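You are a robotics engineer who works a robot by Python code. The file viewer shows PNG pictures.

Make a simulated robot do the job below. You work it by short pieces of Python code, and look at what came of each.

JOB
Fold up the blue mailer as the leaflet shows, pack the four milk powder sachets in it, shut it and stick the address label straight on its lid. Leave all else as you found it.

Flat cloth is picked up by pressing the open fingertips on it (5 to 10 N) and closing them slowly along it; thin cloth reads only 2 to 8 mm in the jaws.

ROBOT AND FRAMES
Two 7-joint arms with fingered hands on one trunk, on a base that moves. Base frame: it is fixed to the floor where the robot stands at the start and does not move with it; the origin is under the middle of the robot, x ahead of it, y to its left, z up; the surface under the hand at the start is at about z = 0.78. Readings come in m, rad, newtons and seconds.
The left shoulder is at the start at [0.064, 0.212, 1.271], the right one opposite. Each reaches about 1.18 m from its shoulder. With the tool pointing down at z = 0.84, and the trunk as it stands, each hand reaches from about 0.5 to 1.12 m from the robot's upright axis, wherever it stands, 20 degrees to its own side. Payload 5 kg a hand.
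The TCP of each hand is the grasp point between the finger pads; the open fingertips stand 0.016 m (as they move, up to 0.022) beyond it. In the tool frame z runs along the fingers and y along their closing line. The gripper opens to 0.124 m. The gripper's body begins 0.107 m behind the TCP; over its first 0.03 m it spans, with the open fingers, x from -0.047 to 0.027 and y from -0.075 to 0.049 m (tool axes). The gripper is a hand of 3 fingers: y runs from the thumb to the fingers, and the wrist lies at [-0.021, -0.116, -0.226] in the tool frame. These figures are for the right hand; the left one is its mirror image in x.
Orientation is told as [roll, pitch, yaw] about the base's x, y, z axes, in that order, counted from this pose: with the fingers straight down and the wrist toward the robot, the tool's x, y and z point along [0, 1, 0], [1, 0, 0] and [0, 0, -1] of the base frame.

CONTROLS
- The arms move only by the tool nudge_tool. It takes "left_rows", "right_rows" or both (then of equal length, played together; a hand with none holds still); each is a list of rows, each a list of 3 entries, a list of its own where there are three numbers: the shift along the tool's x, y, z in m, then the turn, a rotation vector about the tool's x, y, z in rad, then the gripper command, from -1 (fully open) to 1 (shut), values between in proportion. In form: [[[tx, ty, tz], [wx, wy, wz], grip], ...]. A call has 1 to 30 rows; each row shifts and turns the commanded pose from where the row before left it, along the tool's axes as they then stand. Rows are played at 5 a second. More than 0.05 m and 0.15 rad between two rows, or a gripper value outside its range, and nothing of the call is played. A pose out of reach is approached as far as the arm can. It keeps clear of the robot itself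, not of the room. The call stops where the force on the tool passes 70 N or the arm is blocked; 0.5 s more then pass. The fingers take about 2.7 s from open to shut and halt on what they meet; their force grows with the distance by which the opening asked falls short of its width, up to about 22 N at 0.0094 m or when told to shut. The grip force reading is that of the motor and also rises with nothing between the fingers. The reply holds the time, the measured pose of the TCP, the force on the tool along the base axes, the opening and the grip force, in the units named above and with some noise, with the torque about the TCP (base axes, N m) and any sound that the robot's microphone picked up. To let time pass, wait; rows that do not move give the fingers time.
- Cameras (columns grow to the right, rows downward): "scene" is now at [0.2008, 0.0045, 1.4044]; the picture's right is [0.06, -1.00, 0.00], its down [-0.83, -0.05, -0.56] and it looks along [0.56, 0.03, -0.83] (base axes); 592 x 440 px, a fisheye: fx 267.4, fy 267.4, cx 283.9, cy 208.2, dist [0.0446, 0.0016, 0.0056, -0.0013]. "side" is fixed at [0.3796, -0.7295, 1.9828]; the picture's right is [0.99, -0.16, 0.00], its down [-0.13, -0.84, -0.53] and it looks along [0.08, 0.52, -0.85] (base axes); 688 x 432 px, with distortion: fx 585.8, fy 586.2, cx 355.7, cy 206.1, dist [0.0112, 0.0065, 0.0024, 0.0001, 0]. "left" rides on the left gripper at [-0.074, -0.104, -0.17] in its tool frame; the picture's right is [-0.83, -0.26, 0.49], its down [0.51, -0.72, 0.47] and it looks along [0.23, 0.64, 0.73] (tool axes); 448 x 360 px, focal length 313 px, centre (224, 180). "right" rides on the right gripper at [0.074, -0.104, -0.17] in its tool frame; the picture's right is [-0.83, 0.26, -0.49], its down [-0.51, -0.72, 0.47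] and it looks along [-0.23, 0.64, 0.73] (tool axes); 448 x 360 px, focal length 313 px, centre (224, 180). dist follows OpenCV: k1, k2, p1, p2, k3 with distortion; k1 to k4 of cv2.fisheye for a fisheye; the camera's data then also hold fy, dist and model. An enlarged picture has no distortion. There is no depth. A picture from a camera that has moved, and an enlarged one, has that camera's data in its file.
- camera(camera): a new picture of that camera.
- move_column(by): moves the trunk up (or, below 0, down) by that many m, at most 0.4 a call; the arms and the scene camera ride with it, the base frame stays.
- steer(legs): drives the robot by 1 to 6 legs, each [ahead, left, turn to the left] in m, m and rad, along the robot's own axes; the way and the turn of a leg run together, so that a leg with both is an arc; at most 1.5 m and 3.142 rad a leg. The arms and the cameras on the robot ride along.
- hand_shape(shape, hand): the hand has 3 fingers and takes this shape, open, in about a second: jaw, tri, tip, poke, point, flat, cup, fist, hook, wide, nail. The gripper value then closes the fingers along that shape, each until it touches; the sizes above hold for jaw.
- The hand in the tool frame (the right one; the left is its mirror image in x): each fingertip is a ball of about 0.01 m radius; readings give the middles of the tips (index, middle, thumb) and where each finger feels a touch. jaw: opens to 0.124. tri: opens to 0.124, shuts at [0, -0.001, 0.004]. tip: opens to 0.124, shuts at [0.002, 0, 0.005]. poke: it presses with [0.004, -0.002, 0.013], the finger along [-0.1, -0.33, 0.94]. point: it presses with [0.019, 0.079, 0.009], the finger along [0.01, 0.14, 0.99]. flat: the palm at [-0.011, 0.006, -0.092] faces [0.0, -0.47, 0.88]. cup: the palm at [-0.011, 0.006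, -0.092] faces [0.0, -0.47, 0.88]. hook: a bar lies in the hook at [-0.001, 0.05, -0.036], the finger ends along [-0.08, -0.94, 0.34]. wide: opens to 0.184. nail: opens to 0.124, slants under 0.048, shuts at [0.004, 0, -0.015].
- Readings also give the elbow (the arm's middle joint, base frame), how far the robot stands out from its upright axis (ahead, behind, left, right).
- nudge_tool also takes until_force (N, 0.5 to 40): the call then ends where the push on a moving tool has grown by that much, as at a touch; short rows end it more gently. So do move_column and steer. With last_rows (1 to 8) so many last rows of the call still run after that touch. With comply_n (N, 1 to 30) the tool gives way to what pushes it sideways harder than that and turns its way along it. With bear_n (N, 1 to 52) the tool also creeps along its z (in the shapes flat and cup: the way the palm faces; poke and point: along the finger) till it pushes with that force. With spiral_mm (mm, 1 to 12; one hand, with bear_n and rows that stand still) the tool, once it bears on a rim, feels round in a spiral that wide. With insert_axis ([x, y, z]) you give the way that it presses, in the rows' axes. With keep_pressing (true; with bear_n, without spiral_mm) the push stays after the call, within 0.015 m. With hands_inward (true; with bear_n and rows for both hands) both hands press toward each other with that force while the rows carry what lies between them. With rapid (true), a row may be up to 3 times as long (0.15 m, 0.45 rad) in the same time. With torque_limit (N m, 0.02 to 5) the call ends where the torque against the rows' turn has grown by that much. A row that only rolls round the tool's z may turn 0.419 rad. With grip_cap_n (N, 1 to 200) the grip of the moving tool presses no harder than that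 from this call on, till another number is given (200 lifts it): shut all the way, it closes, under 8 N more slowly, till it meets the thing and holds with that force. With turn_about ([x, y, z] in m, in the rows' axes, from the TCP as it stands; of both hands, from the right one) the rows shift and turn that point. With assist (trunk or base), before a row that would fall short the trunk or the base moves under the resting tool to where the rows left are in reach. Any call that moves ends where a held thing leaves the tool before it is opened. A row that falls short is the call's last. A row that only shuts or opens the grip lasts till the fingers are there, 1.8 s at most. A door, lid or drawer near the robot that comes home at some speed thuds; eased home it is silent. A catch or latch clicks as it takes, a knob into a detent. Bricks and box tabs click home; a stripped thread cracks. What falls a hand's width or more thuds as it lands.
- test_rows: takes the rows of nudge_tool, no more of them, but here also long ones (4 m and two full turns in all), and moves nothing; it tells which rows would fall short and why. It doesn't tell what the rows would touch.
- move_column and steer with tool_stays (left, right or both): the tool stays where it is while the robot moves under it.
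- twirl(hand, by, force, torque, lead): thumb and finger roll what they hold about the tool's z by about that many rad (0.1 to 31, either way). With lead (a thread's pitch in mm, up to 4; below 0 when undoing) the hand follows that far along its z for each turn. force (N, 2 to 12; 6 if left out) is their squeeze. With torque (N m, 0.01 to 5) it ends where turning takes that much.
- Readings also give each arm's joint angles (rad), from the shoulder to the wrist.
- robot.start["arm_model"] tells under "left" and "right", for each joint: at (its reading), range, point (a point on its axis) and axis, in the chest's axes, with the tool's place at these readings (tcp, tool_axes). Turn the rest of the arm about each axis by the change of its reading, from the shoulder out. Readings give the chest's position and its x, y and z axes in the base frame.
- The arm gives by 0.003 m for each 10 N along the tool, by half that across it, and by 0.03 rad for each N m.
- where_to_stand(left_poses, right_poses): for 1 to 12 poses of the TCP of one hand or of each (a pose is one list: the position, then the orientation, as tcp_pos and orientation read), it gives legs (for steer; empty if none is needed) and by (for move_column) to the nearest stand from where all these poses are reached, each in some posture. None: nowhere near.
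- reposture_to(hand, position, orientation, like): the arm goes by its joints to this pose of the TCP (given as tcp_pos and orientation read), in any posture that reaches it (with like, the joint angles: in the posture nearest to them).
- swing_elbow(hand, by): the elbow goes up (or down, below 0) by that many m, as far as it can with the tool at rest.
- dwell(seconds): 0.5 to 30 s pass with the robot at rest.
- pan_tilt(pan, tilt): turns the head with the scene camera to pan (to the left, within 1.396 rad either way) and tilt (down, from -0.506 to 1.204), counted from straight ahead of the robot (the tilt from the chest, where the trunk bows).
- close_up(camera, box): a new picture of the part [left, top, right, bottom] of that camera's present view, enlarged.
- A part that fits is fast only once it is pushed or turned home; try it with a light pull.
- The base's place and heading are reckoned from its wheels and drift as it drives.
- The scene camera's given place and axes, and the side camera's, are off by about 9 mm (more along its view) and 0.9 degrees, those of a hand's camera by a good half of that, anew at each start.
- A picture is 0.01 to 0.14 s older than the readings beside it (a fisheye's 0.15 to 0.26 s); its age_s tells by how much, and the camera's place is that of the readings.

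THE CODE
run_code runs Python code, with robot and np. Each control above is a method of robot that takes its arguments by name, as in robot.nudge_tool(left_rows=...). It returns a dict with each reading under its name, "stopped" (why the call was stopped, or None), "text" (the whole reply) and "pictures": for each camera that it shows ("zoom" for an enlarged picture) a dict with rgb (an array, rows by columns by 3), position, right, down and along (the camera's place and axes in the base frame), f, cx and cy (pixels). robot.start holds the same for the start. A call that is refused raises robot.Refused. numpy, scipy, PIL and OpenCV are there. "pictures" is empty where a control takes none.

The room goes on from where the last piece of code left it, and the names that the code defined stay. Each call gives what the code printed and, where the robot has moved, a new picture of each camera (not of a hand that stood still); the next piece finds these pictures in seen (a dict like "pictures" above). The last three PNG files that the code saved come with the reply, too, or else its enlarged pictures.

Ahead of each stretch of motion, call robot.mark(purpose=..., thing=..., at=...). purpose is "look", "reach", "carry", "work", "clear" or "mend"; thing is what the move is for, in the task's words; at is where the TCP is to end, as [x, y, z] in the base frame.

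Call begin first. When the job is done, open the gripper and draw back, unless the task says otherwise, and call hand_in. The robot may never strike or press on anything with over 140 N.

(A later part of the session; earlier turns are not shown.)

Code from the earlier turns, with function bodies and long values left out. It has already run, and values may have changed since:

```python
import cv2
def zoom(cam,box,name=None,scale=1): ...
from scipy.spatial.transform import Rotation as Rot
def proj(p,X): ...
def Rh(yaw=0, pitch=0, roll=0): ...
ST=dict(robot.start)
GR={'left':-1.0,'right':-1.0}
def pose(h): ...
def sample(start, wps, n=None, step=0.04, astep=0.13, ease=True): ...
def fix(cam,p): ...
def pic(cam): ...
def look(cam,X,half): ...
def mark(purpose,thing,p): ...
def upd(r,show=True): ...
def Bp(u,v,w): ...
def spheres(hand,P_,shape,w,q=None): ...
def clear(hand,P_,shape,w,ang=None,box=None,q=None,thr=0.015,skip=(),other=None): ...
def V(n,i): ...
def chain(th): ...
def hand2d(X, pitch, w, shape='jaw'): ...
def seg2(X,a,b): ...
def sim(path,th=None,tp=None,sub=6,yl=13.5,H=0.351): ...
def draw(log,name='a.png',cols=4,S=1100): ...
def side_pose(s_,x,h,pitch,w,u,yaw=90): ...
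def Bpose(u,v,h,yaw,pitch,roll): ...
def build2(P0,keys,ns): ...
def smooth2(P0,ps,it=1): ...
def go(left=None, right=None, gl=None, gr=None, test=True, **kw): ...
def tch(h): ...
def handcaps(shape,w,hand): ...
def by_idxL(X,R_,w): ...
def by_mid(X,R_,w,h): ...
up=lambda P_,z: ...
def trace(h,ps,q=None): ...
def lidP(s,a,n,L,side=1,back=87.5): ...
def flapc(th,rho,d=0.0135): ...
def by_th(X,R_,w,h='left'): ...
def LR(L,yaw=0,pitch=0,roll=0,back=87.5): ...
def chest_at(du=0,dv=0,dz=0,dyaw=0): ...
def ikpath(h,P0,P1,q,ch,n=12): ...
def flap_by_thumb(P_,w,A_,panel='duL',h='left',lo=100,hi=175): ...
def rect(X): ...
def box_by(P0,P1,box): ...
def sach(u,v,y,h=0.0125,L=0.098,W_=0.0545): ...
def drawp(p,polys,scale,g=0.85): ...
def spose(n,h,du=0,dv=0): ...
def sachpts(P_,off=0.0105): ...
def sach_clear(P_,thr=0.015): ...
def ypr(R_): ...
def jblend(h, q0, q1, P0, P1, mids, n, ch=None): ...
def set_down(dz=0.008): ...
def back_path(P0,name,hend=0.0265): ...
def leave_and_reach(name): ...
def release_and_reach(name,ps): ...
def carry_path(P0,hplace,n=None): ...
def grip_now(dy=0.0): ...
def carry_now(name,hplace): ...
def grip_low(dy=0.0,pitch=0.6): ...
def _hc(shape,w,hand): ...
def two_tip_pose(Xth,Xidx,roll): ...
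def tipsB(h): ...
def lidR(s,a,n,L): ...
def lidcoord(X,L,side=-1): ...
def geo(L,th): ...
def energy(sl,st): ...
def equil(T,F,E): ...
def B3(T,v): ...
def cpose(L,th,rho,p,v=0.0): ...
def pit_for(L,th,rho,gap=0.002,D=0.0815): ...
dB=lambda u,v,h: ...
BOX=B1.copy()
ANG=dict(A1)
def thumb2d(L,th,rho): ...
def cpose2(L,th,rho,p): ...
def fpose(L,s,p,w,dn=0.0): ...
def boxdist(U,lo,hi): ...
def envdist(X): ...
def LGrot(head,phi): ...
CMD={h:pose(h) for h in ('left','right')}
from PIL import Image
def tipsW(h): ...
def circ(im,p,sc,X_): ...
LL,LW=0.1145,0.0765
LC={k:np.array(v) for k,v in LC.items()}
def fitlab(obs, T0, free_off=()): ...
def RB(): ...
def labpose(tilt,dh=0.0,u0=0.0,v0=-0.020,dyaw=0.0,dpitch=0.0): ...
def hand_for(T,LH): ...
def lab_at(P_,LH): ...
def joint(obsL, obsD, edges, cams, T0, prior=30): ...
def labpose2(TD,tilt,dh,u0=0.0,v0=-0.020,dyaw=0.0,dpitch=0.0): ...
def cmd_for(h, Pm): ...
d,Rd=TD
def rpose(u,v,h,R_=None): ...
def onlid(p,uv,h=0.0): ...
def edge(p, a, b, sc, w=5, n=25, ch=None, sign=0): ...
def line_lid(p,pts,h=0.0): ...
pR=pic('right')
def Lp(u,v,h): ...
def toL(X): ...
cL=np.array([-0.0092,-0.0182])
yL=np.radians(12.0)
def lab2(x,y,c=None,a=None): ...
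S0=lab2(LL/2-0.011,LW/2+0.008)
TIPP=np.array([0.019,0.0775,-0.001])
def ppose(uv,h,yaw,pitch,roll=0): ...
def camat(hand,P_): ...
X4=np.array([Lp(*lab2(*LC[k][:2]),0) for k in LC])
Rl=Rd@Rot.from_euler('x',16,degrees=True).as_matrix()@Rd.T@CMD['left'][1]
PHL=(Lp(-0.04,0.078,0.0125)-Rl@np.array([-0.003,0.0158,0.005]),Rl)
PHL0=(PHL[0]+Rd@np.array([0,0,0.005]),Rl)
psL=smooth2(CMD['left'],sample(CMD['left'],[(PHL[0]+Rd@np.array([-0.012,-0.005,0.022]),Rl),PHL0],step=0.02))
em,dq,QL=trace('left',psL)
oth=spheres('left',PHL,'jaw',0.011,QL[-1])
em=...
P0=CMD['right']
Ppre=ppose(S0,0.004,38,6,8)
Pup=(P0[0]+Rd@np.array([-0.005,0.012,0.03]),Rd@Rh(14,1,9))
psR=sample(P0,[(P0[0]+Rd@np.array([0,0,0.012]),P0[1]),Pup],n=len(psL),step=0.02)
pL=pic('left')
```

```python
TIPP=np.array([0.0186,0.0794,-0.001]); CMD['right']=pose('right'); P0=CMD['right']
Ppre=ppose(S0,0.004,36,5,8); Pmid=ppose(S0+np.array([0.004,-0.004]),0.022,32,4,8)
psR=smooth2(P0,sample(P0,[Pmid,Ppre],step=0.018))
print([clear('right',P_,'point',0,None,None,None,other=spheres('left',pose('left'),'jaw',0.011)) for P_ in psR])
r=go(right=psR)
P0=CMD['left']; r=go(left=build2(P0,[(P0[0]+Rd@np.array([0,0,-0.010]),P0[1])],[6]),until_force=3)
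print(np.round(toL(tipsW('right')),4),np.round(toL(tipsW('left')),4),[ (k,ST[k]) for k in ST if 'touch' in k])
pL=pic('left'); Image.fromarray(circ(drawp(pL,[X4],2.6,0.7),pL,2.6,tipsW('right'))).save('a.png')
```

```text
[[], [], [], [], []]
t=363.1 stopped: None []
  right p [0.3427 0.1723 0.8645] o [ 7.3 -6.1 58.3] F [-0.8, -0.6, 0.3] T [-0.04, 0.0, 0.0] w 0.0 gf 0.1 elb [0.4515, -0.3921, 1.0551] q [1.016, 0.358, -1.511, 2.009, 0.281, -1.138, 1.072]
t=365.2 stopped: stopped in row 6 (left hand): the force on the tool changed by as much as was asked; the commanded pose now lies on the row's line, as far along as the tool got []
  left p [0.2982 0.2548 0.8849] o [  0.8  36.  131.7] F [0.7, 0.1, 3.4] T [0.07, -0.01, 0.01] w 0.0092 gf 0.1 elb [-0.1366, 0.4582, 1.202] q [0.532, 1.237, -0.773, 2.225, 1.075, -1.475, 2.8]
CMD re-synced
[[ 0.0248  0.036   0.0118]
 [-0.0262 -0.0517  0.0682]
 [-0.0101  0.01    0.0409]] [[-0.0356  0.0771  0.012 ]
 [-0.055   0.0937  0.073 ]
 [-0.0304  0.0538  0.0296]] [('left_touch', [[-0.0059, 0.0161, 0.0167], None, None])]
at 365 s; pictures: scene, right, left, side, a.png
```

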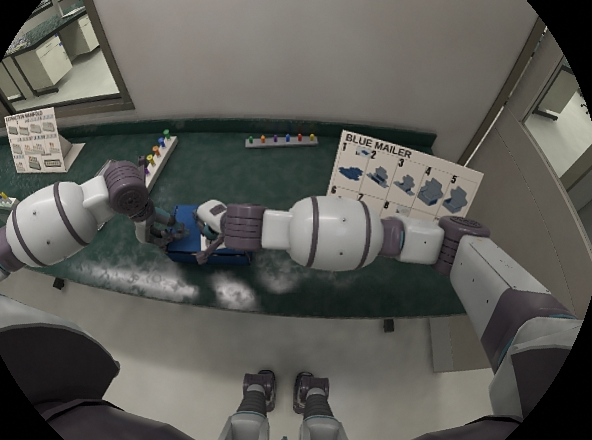

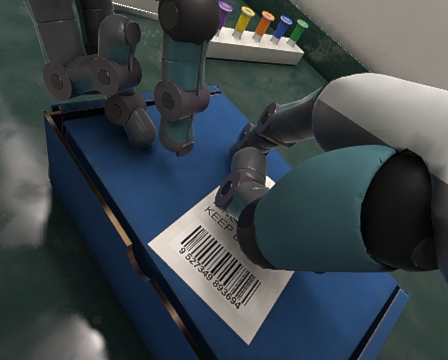

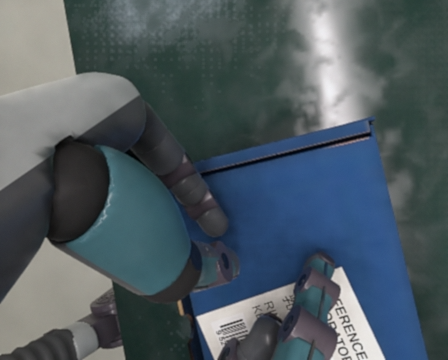

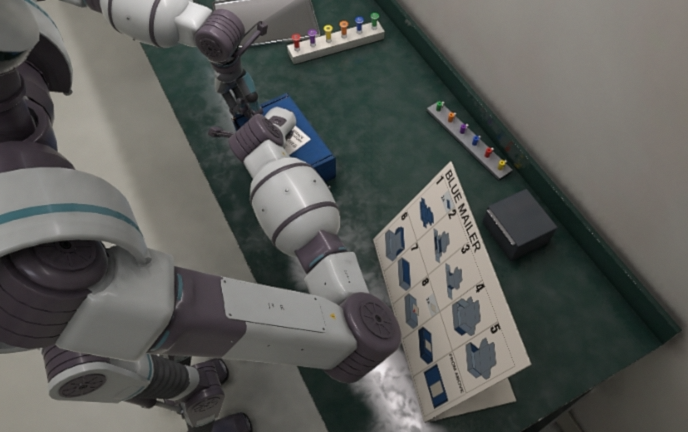

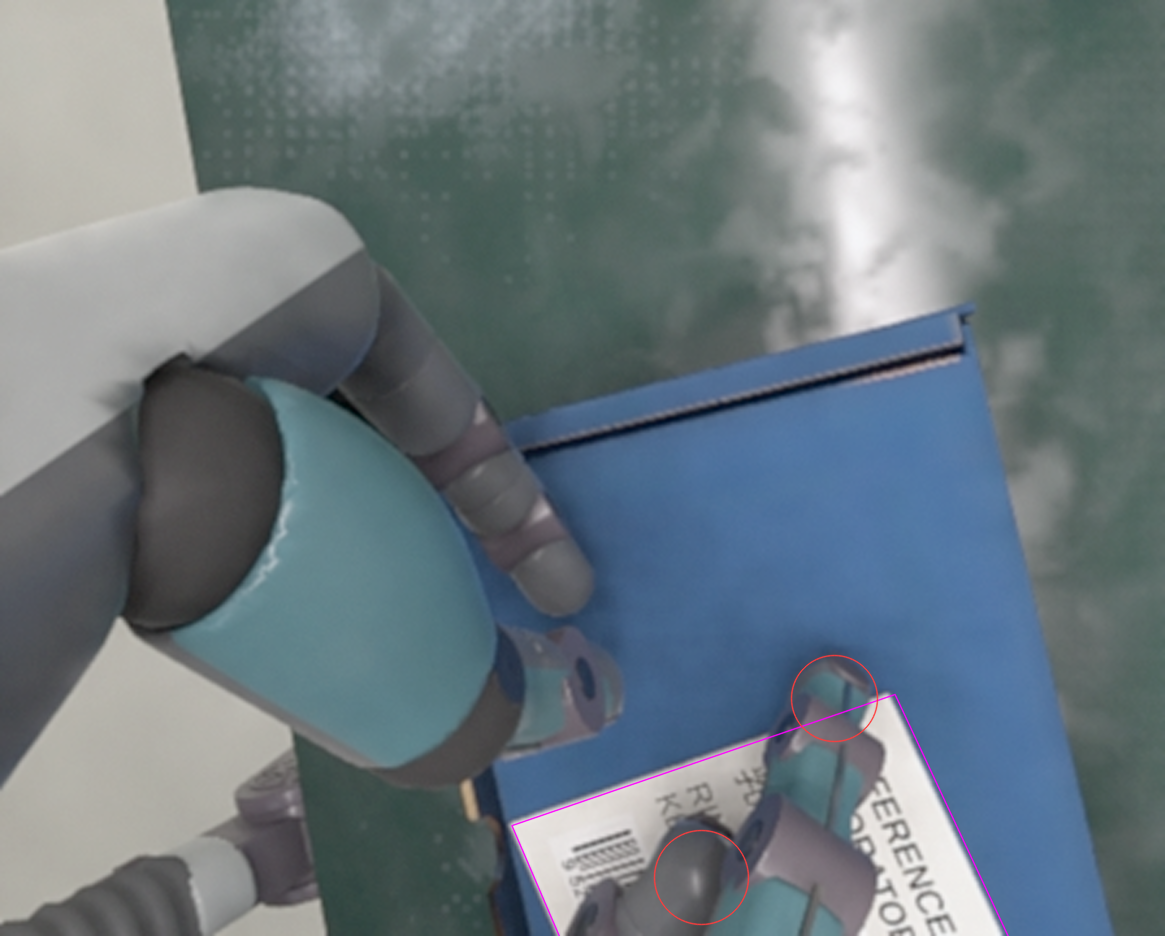

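```python
mark('mend','address label',CMD['right'][0]+Rd@np.array([0.01,-0.025,-0.002]))
for i in range(7):
    P0=CMD['right']; P1=(P0[0]+Rd@np.array([0,0,-0.0006]),P0[1])
    r=go(right=[P1,P1],test=False)
    print(np.round(toL(tipsW('right'))[0],4),r.get('right_touch'),r.get('right_mean force'),r.get('left_ft_force'))
    if r.get('right_touch'): break
```

```text
t=366.5 stopped: None []
  right p [0.3426 0.1723 0.8619] o [ 7.2 -6.2 58.3] F [-0.4, 0.5, 0.2] T [-0.01, 0.03, -0.01] w 0.0 gf 0.0 elb [0.4496, -0.3906, 1.0512] q [1.014, 0.356, -1.513, 2.005, 0.278, -1.138, 1.072]
[0.0249 0.0362 0.0097] None None [0.8, -0.1, 4.7]
t=367.0 stopped: None []
  right p [0.3426 0.1724 0.862 ] o [ 7.2 -6.2 58.3] F [0.0, 0.7, 0.4] T [0.01, 0.0, -0.01] w 0.0 gf 0.1 elb [0.4496, -0.3906, 1.0512] q [1.014, 0.356, -1.513, 2.005, 0.278, -1.138, 1.072]
[0.025  0.0362 0.0098] None None [-0.2, 0.8, 4.1]
t=367.9 stopped: None []
  right p [0.3427 0.1726 0.8612] o [ 7.2 -6.2 58.3] F [0.0, 0.0, 0.3] T [0.0, 0.0, 0.0] w 0.0 gf 0.1 elb [0.4496, -0.3905, 1.053] q [1.012, 0.356, -1.513, 2.005, 0.276, -1.136, 1.072]
[0.0251 0.0364 0.009 ] None None [0.9, 0.0, 5.5]
t=368.3 stopped: None []
  right p [0.342  0.1721 0.861 ] o [ 7.2 -6.2 58.3] F [-0.4, 0.6, 0.4] T [-0.01, -0.02, -0.02] w 0.0 gf 0.0 elb [0.4496, -0.3905, 1.053] q [1.011, 0.356, -1.513, 2.004, 0.274, -1.136, 1.072]
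[0.0243 0.0362 0.0088] None None [0.4, -0.4, 5.5]
t=369.1 stopped: None []
  right p [0.3421 0.1721 0.861 ] o [ 7.2 -6.2 58.3] F [0.4, -0.1, 0.7] T [0.02, 0.01, 0.0] w 0.0 gf 0.0 elb [0.4496, -0.3905, 1.053] q [1.011, 0.356, -1.513, 2.004, 0.274, -1.136, 1.072]
[0.0244 0.0362 0.0088] None None [1.1, -1.0, 5.1]
t=369.5 stopped: None []
  right p [0.3422 0.1721 0.8611] o [ 7.2 -6.2 58.3] F [0.9, 0.2, 0.1] T [0.0, -0.02, 0.02] w 0.0 gf 0.1 elb [0.4496, -0.3905, 1.053] q [1.011, 0.356, -1.513, 2.004, 0.274, -1.136, 1.07]
[0.0245 0.0361 0.0089] None None [-0.1, -0.4, 5.5]
t=370.0 stopped: None []
  right p [0.342  0.1719 0.8605] o [ 7.2 -6.2 58.3] F [0.5, 0.1, 0.7] T [0.04, 0.01, 0.03] w 0.0 gf 0.0 elb [0.4491, -0.3922, 1.0529] q [1.011, 0.358, -1.513, 2.004, 0.274, -1.134, 1.072]
[0.0242 0.036  0.0083] [[0.0181, 0.0772, 0.0086], None, None] None [1.4, -0.5, 5.2]
at 370 s; pictures: scene, right, side
```

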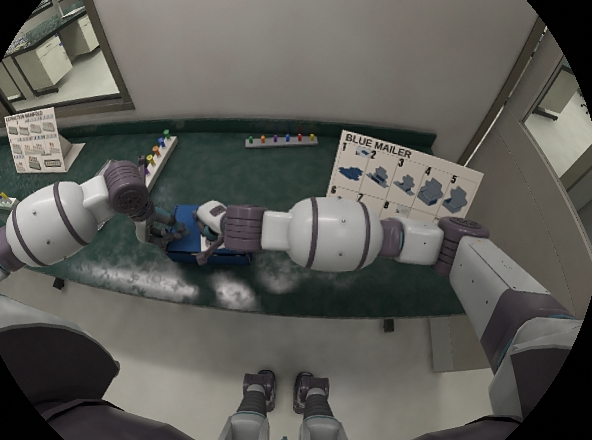

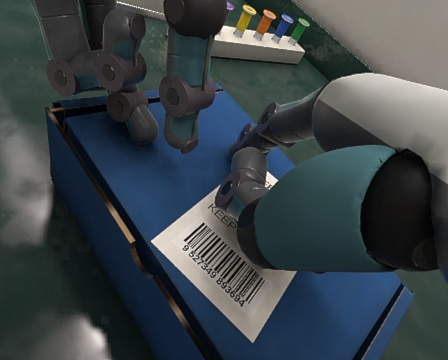

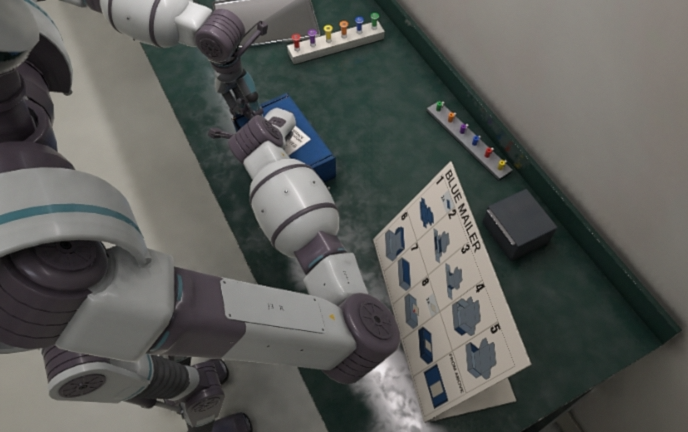

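```python
def glide(dv,dyaw,n,dh=0.0,**kw):
    P0=CMD['right']; tip=P0[0]+P0[1]@TIPP; out=[]
    for i in range(1,n+1):
        f=i/n; R_=Rd@Rot.from_euler('z',dyaw*f,degrees=True).as_matrix()@Rd.T@P0[1]
        out.append((tip+Rd@np.array([dv[0]*f,dv[1]*f,dh*min(1,2*f)])-R_@TIPP,R_))
    return go(right=out,test=False,**kw)
def labnow():
    global pL,pR
    pL=pic('left'); pR=pic('right')
    Image.fromarray(circ(drawp(pL,[X4],2.6,0.7),pL,2.6,tipsW('right')[:1])).save('a.png'); Image.fromarray(drawp(pR,[X4],2.6,0.7)).save('b.png')
r=glide(np.array([0.45,-0.89])*0.012,-4,6,dh=0.0003)
print(np.round(toL(tipsW('right'))[0],4),r.get('right_touch'),r.get('left_ft_force')); labnow()
```

```text
t=371.5 stopped: None []
  right p [0.3455 0.1677 0.8607] o [ 7.4 -6.6 54.2] F [-1.2, 0.8, -0.5] T [-0.01, 0.01, 0.04] w 0.1189 gf 0.1 elb [0.4424, -0.3984, 1.0432] q [0.981, 0.36, -1.496, 2.018, 0.222, -1.182, 1.122]
[0.0293 0.0261 0.0085] None [1.4, -0.5, 5.7]
at 372 s; pictures: scene, right, side, a.png, b.png
```

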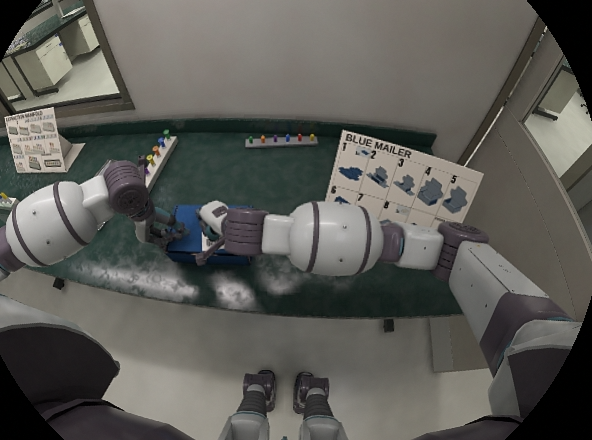

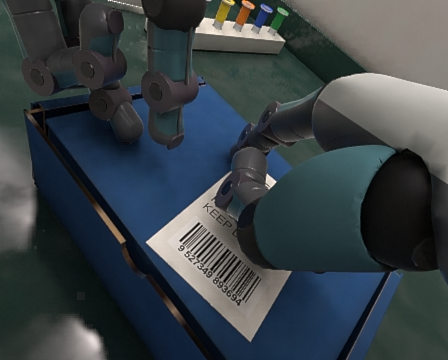

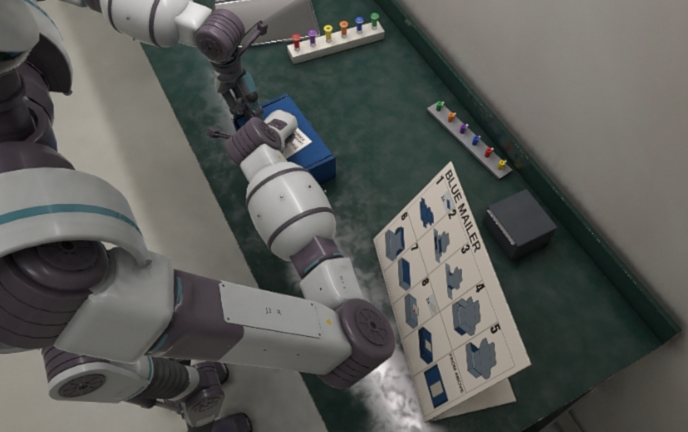

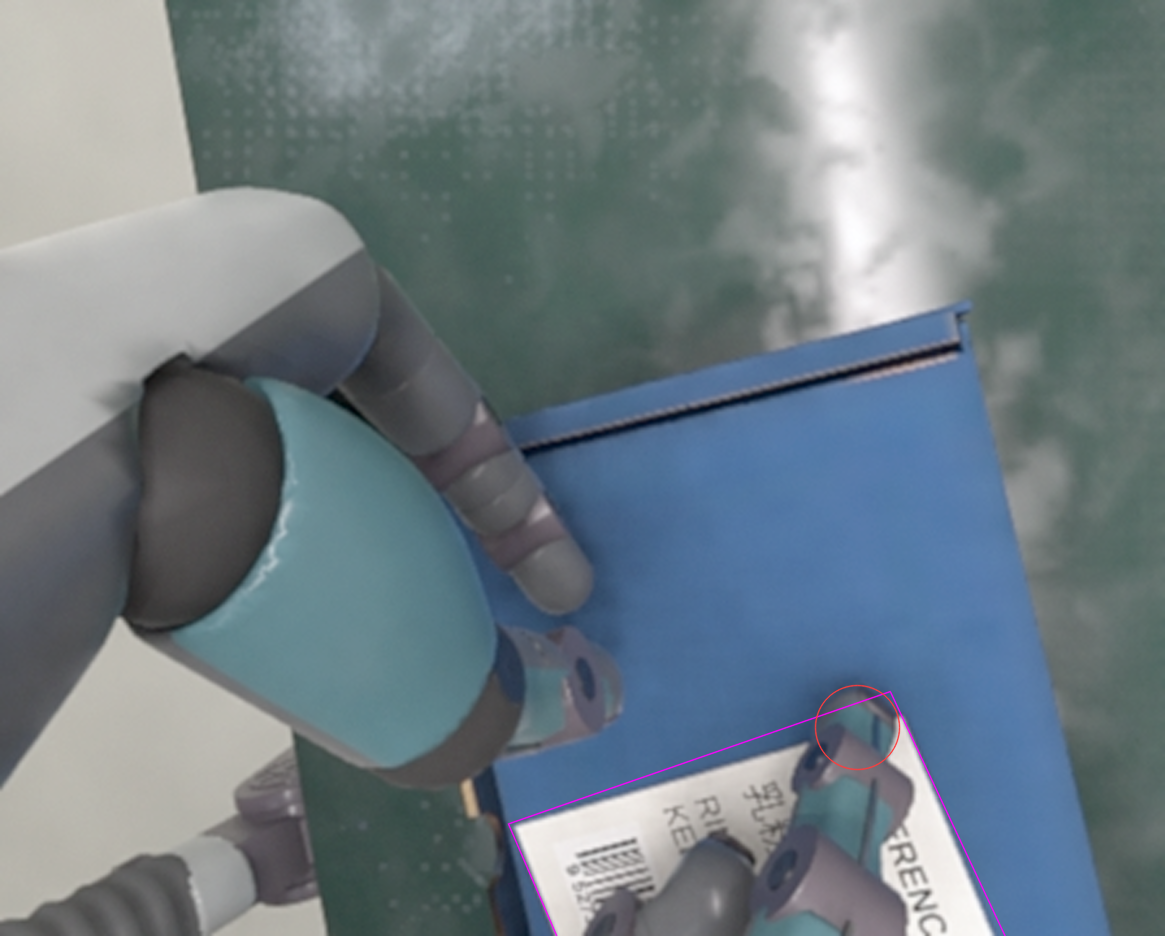

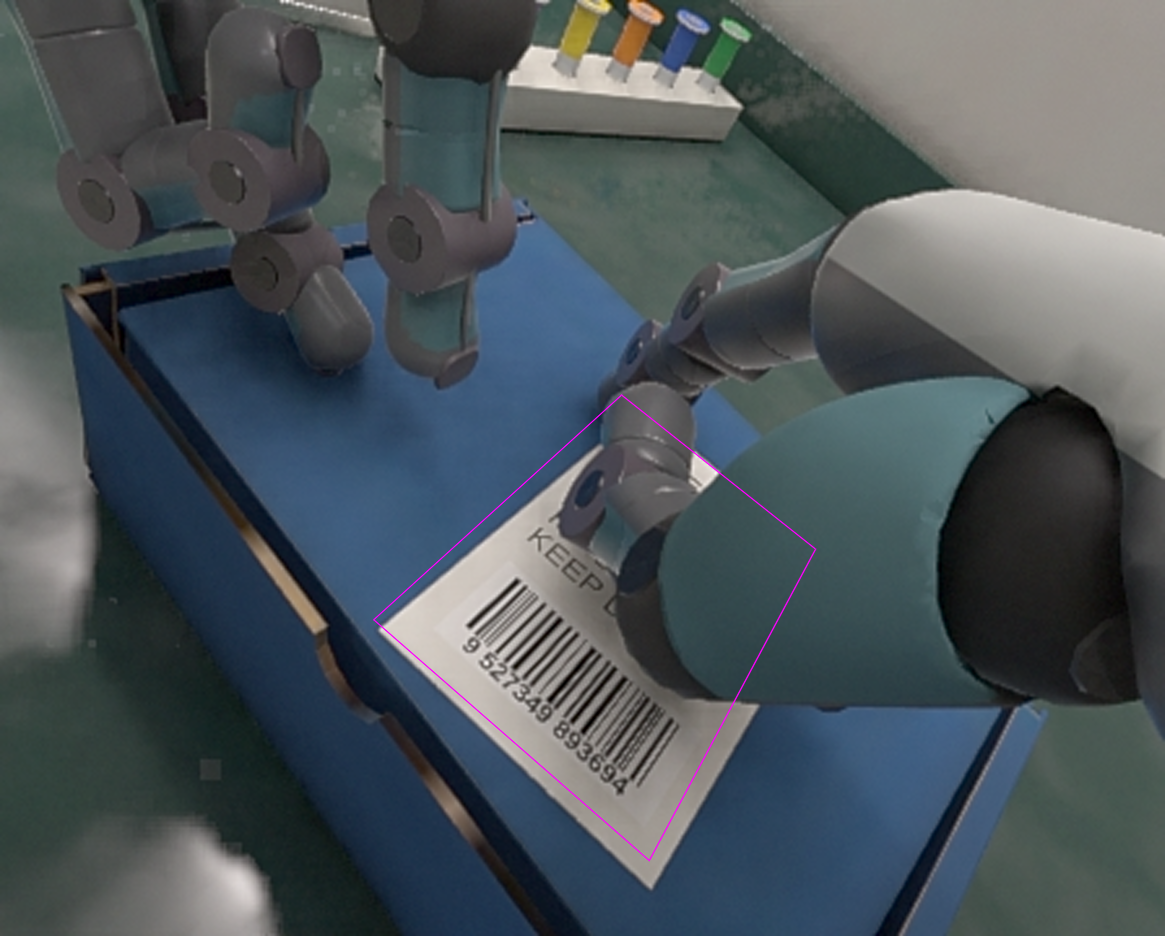

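```python
print('L left edge',line_lid(pL,edge(pL,(530,821),(790,749),2.6,w=3)),'NL',np.round(onlid(pL,np.array((512,826))/2.6),4))
print('L far edge',line_lid(pL,edge(pL,(918,770),(992,925),2.6,w=3)))
print('L lid back',line_lid(pL,edge(pL,(980,380),(1108,920),2.6,w=3,ch=2)))
print('R near edge',line_lid(pR,edge(pR,(395,644),(640,877),2.6,w=3)),'NL',np.round(onlid(pR,np.array((378,628))/2.6),4),'NR',np.round(onlid(pR,np.array((652,890))/2.6),4))
zr=fix('right',zoom('right',[95,190,275,360])); Image.fromarray(drawp(zr,[],2.6,0.5)).save('a.png')
zc=look('scene',Bp(-0.03,0.0,0.08),(45,34)); Image.fromarray(drawp(zc,[],2.0,0.6)).save('b.png')
```

```text
L left edge (array([-0.0264,  0.0137]), np.float64(9.14), 0.06) NL [-0.0722  0.0066 -0.    ]
L far edge (array([ 0.0459, -0.0096]), np.float64(99.3), 0.05)
L lid back (array([0.0751, 0.0363]), np.float64(90.57), 0.28)
R near edge (array([-0.0672, -0.0347]), np.float64(99.32), 0.06) NL [-0.0735  0.0052 -0.    ] NR [-0.0609 -0.0716  0.    ]
at 372 s; pictures: a.png, b.png
```

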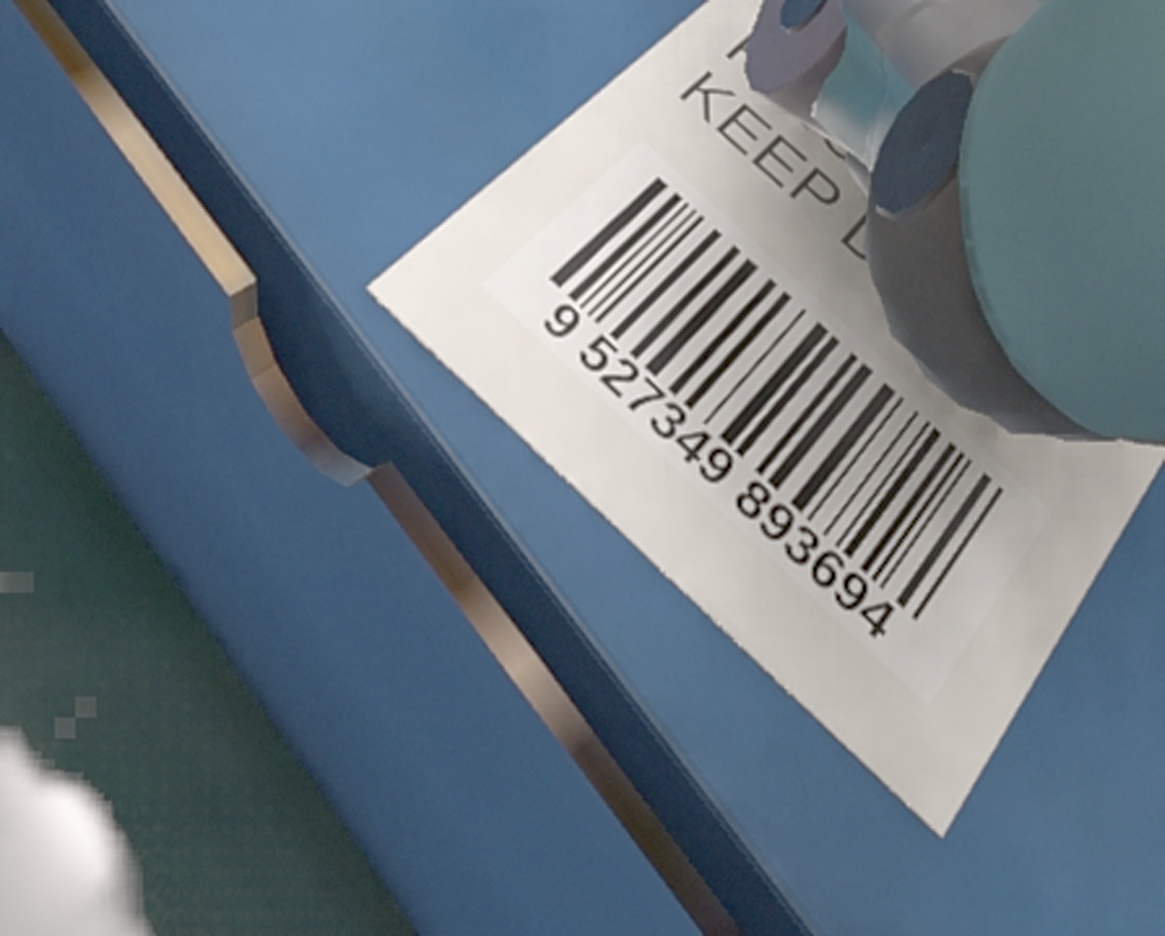

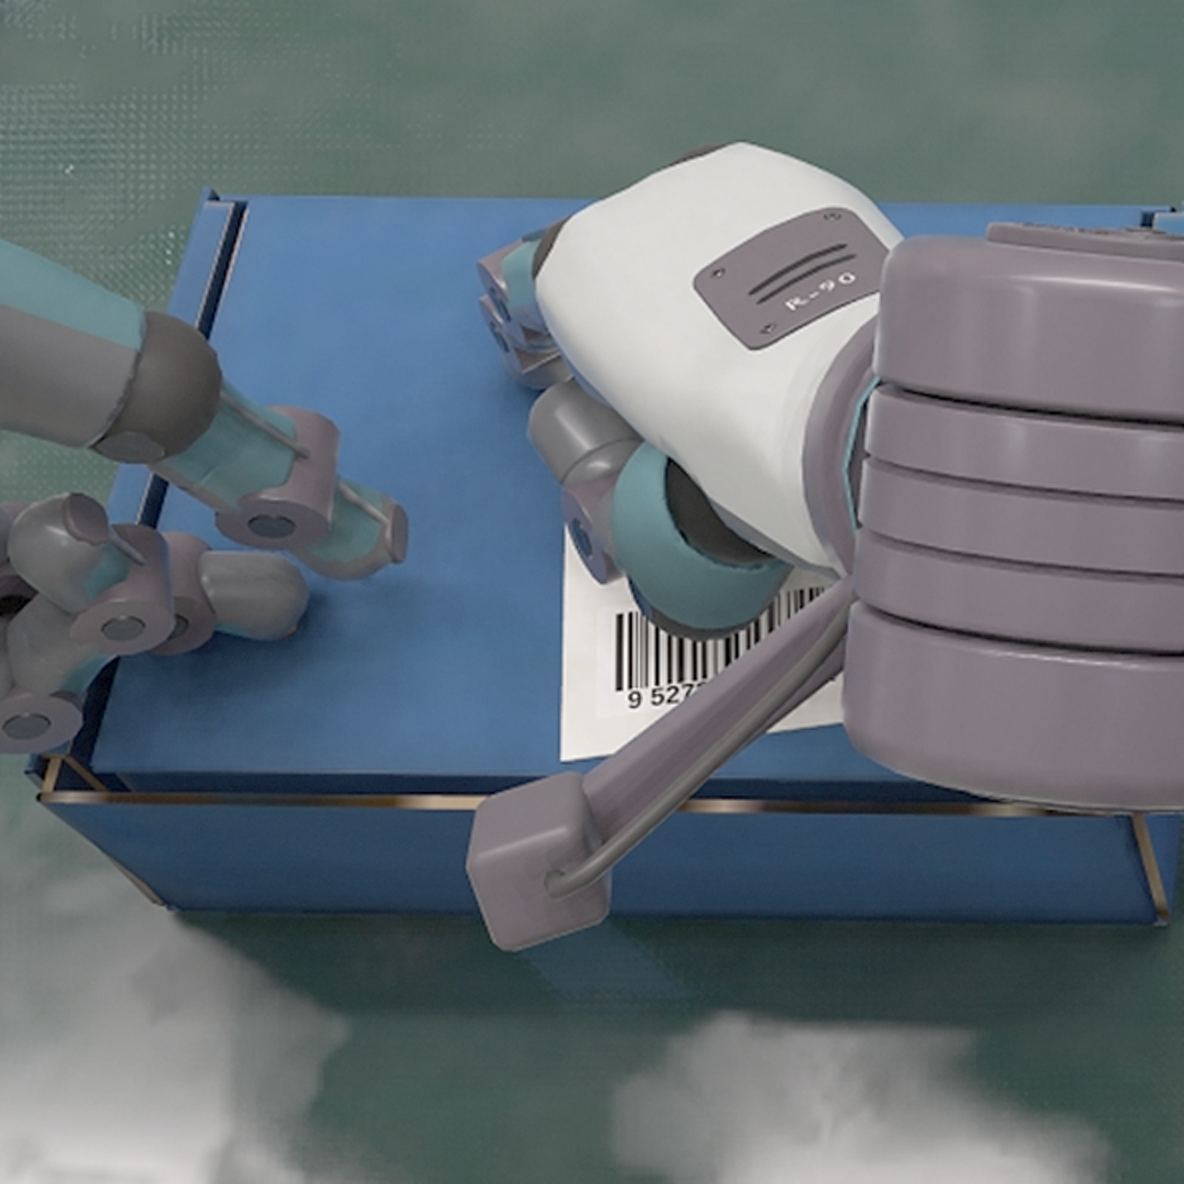

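```python
r=glide(np.array([0.75,-0.66])*0.011,-5,6,dh=0.0)
print(np.round(toL(tipsW('right'))[0],4),r.get('right_touch'),r.get('left_ft_force')); labnow()
```

```text
t=373.0 stopped: None []
  right p [0.3502 0.1662 0.8595] o [ 7.5 -6.7 49.4] F [-0.2, 0.5, 0.7] T [0.04, 0.0, 0.03] w 0.1189 gf 0.0 elb [0.4296, -0.3961, 1.0327] q [0.953, 0.347, -1.477, 2.018, 0.173, -1.244, 1.176]
[0.0375 0.0181 0.0073] [[0.0164, 0.0775, 0.008], None, None] [1.0, -0.4, 5.5]
at 373 s; pictures: scene, right, side, a.png, b.png
```

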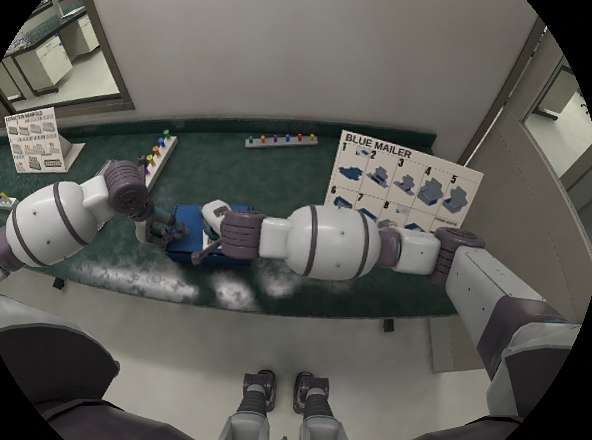

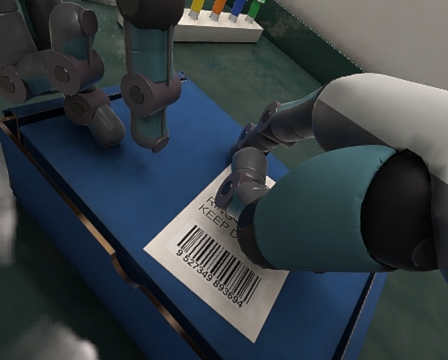

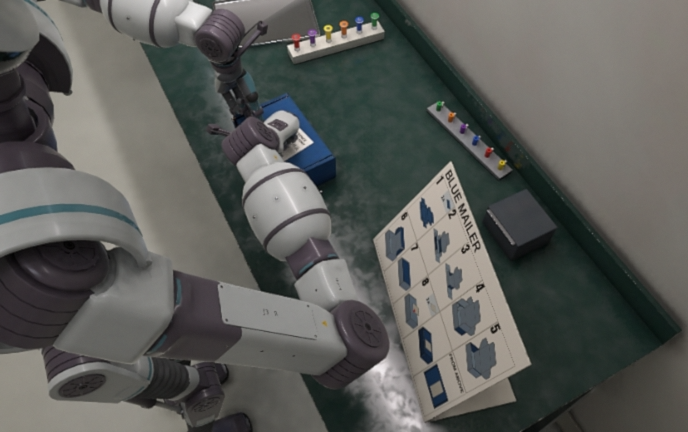

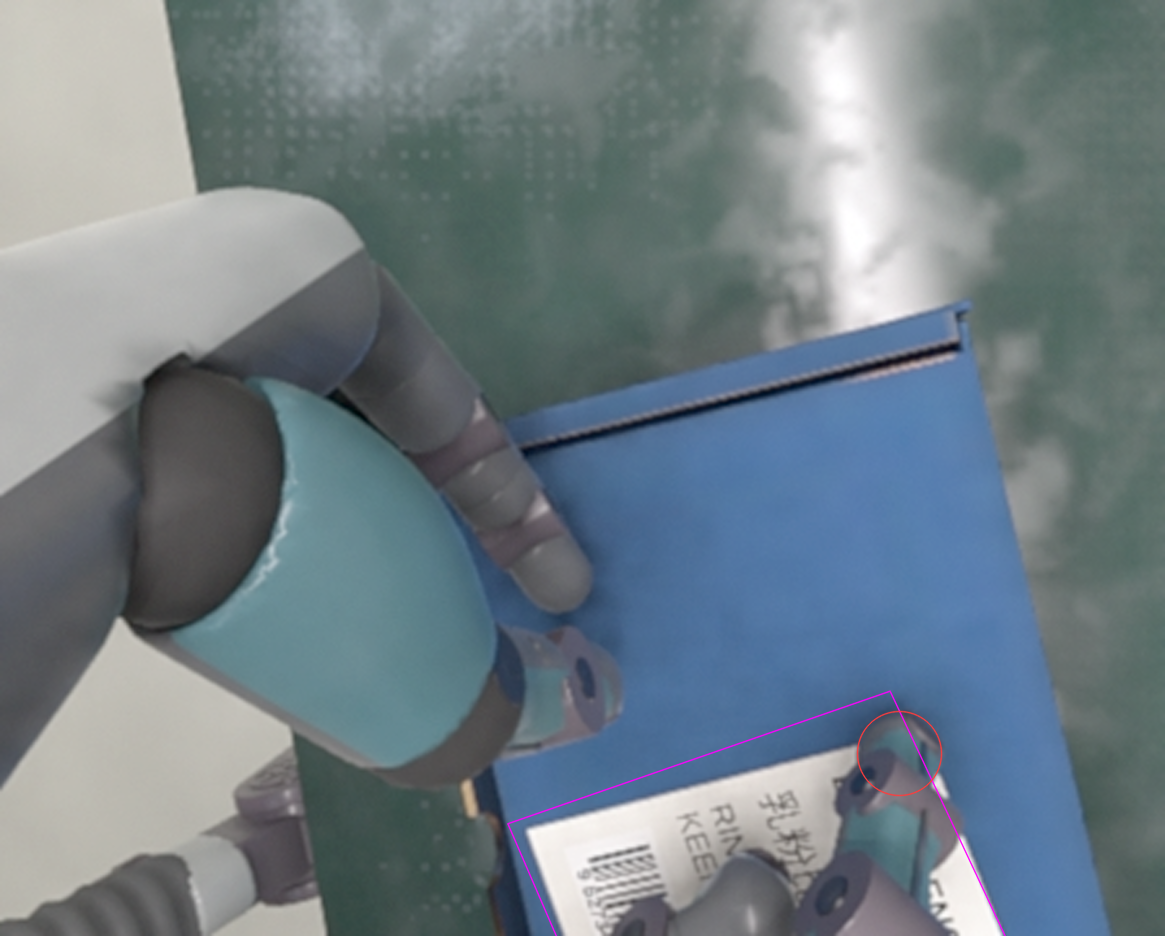

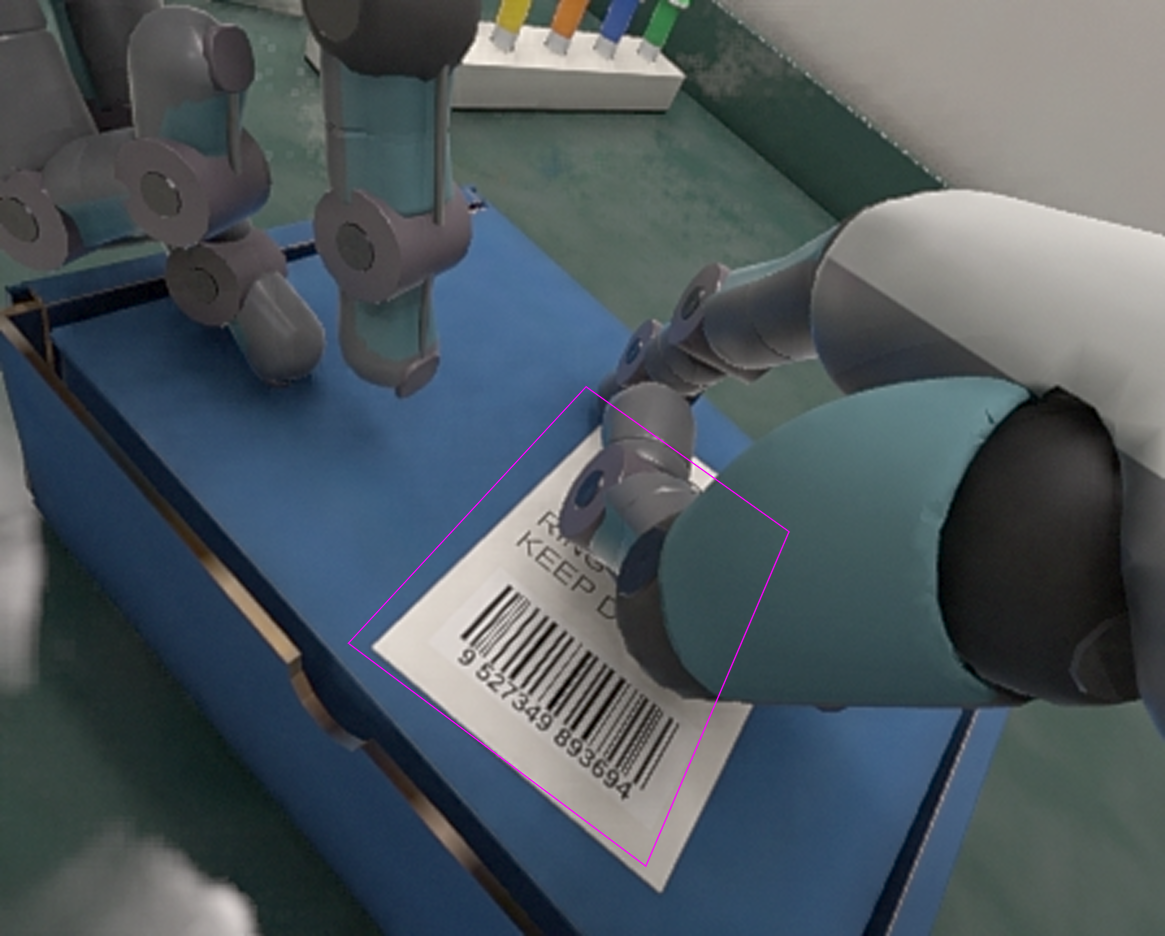

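```python
print('L left edge',line_lid(pL,edge(pL,(545,824),(840,749),2.6,w=3)),'NL',np.round(onlid(pL,np.array((525,828))/2.6),4))
print('L far edge',line_lid(pL,edge(pL,(968,855),(999,927),2.6,w=3)))
print('L lid back',line_lid(pL,edge(pL,(980,380),(1108,920),2.6,w=3,ch=2)))
print('R near edge',line_lid(pR,edge(pR,(388,661),(648,880),2.6,w=3)),'NL',np.round(onlid(pR,np.array((371,648))/2.6),4),'NR',np.round(onlid(pR,np.array((662,893))/2.6),4))
print('R left edge',line_lid(pR,edge(pR,(385,635),(585,442),2.6,w=3)))
```

```text
L left edge (array([-0.0176,  0.0121]), np.float64(7.9), 0.0) NL [-0.0681  0.0056 -0.    ]
L far edge (array([ 0.0501, -0.0211]), np.float64(98.01), 0.04)
L lid back (array([0.0751, 0.0362]), np.float64(90.53), 0.32)
R near edge (array([-0.0643, -0.0356]), np.float64(98.12), 0.06) NL [-0.0701  0.0036 -0.    ] NR [-0.0586 -0.0731 -0.    ]
R left edge (array([-0.0268,  0.0098]), np.float64(8.1), 0.05)
at 373 s; pictures: none, as the robot has not moved
```

```python
cL=np.array([-0.0066,-0.0243]); yL=np.radians(8.0); X4=np.array([Lp(*lab2(*LC[k][:2]),0) for k in LC])
S1=lab2(-LL/2+0.010,-LW/2-0.0085); print(S1)
P0=CMD['right']; off=P0[0]-pose('right')[0]
def pp2(uv,hc,yaw): P_=ppose(uv,hc-0.0105,yaw,5,8); return P_
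tip=toL(P0[0]+P0[1]@TIPP); print(tip)
wp=[pp2(tip[:2]+np.array([-0.002,-0.002]),0.022,27),pp2(S1+np.array([0.012,0.014]),0.024,25),pp2(S1,0.013,24),pp2(S1,0.0080,24)]
ps=sample(P0,wp,step=0.02); em,dq,Qr=trace('right',ps); print(len(ps),em,np.round(Qr[-1],2),clear('right',ps[-1],'point',0,ANG,BOX,Qr[-1],thr=0.012))
mark('mend','address label',ps[-1][0])
r=go(right=ps); print(np.round(toL(tipsW('right'))[0],4),r.get('right_touch'),r.get('left_ft_force')); labnow()
```

```text
[-0.0469 -0.0772]
[0.0399 0.0179 0.0091]
9 0.0001675353084518474 [ 0.84  0.55 -1.53  2.28  0.02 -1.33  1.26] ['lid/idx0 -9', 'tuck/idx0 11']
t=375.4 stopped: None []
  right p [0.3052 0.0465 0.8571] o [ 7.2 -6.6 46.6] F [-0.3, -0.3, 1.7] T [0.13, -0.06, -0.03] w 0.0 gf 0.1 elb [0.4087, -0.5, 1.0294] q [0.85, 0.55, -1.529, 2.278, 0.021, -1.323, 1.26]
[-0.0473 -0.0775  0.0076] [[0.0177, 0.0771, 0.0082], None, None] [0.5, 0.0, 5.6]
at 375 s; pictures: scene, right, side, a.png, b.png
```

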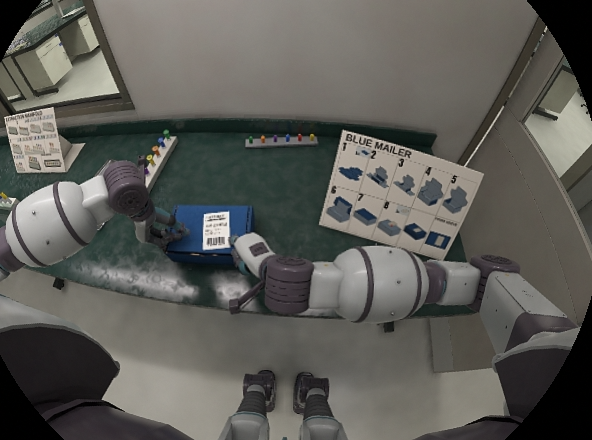

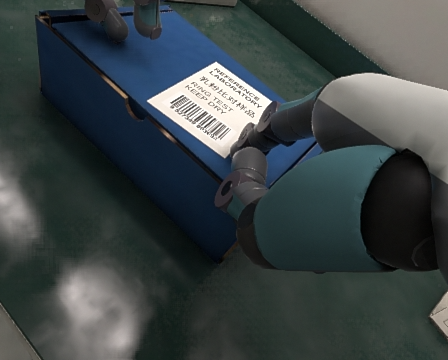

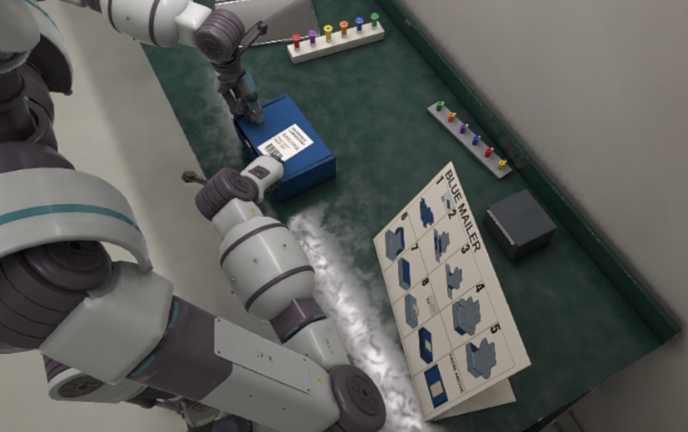

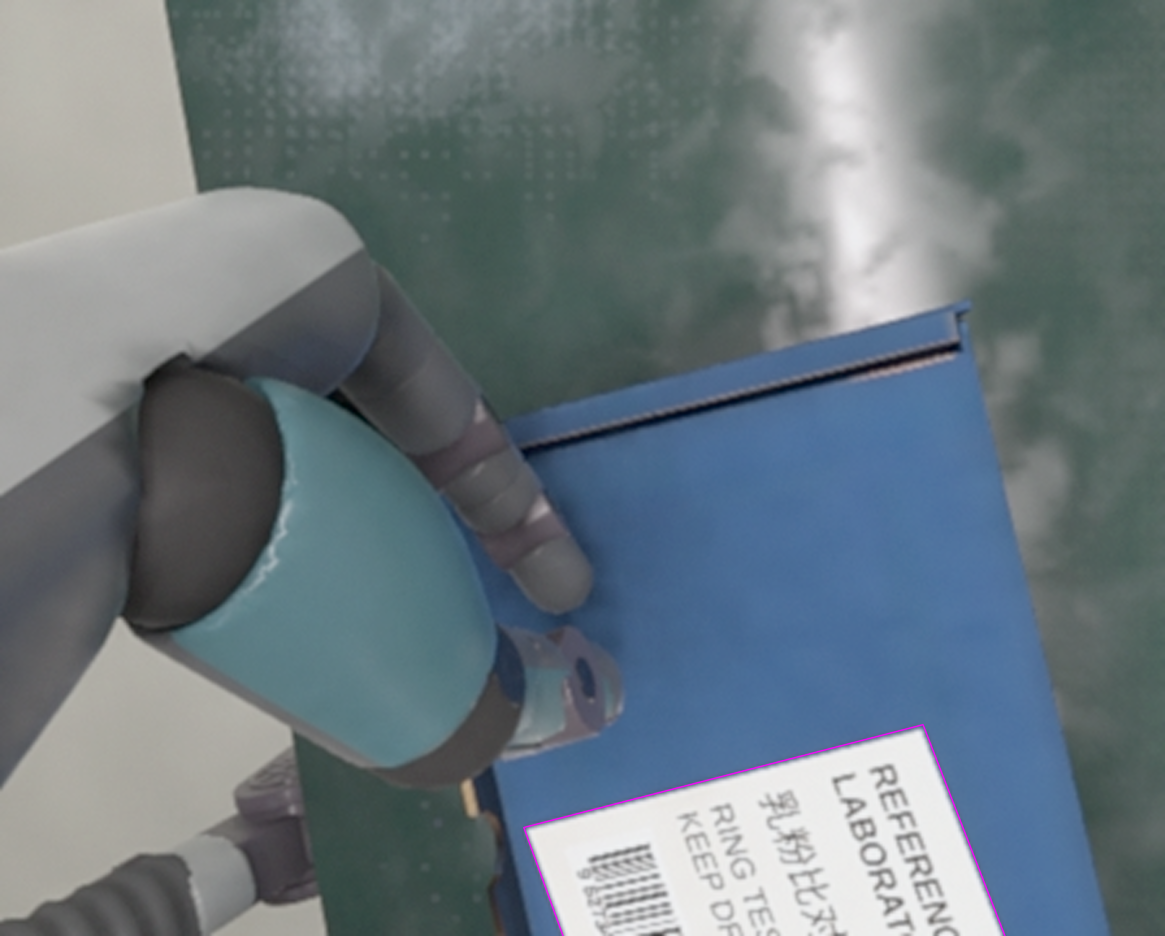

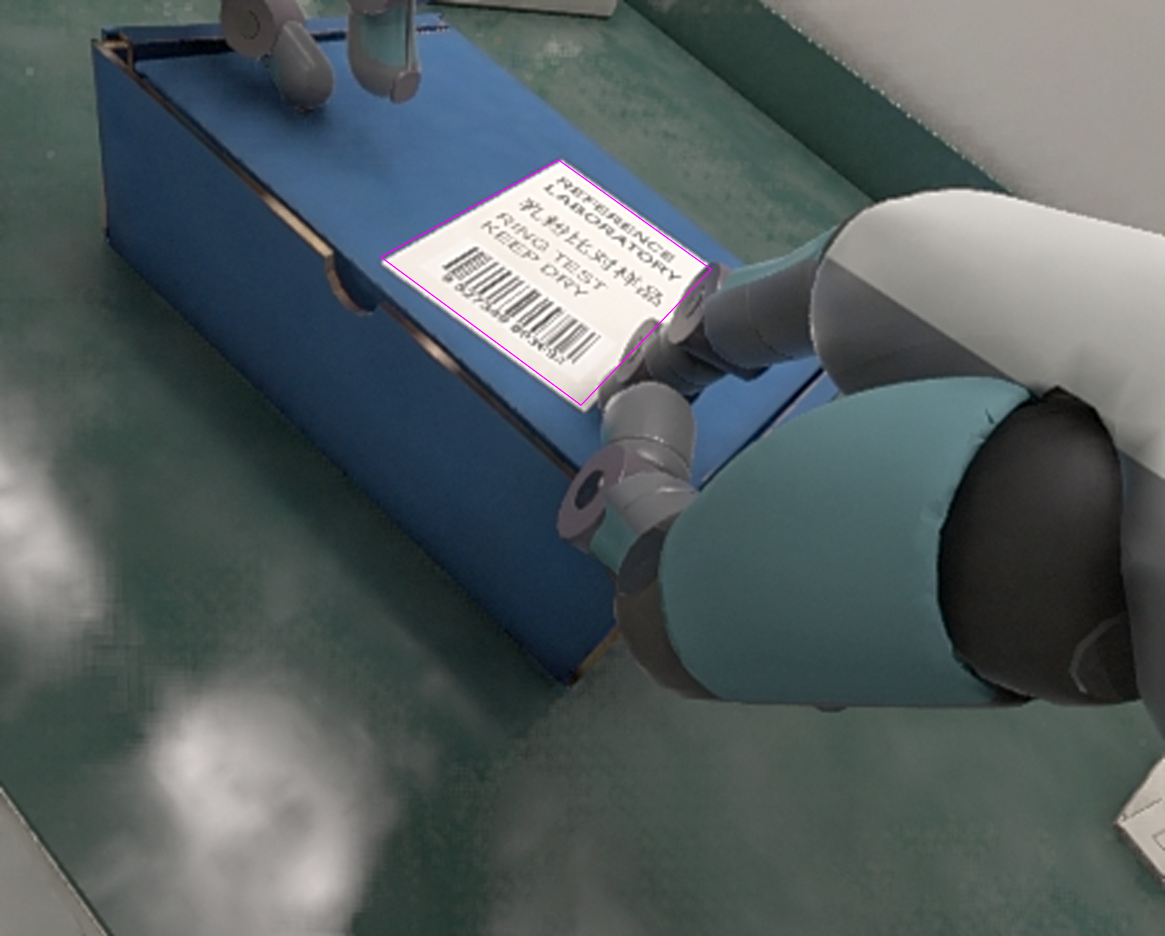

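```python
r=glide(np.array([-0.05,1.0])*0.013,-3,7,dh=0.0003)
print(np.round(toL(tipsW('right'))[0],4),r.get('right_touch'),r.get('left_ft_force')); labnow()
def meas_left():
    # label's left edge and the lid's back edge in the left camera, found from the white area
    g=pL['rgb'].astype(float); m=((g.min(2)>150)&(np.ptp(g,axis=2)<40)).astype(np.uint8); m[:240]=0; m[:,:190]=0
    n,lab,st,_=cv2.connectedComponentsWithStats(m); k=1+st[1:,4].argmax(); M=lab==k
    xs=np.where(M.any(0))[0]; top=np.array([[x+0.5,np.argmax(M[:,x])] for x in xs]); i=top[:,1].argmin()
    a,b=top[6],top[i-6]; e=edge(pL,a,b,1.0,w=3); return line_lid(pL,e),np.round(onlid(pL,top[0]),4),np.round(onlid(pL,top[i]),4)
print(meas_left())
```

```text
t=377.3 stopped: None []
  right p [0.2942 0.0615 0.8565] o [ 7.7 -7.  43.5] F [-0.1, 0.1, 0.8] T [0.08, -0.02, -0.04] w 0.119 gf 0.2 elb [0.3955, -0.4795, 1.0084] q [0.826, 0.496, -1.534, 2.264, -0.03, -1.391, 1.304]
[-0.0492 -0.0628  0.0097] [[0.0172, 0.078, 0.0085], None, None] [-0.1, -0.1, 5.9]
((array([-0.01  ,  0.0131]), np.float64(7.8), 0.03), array([-0.067,  0.005,  0.   ]), array([ 0.0418,  0.0205, -0.    ]))
at 377 s; pictures: scene, right, side, a.png, b.png
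```

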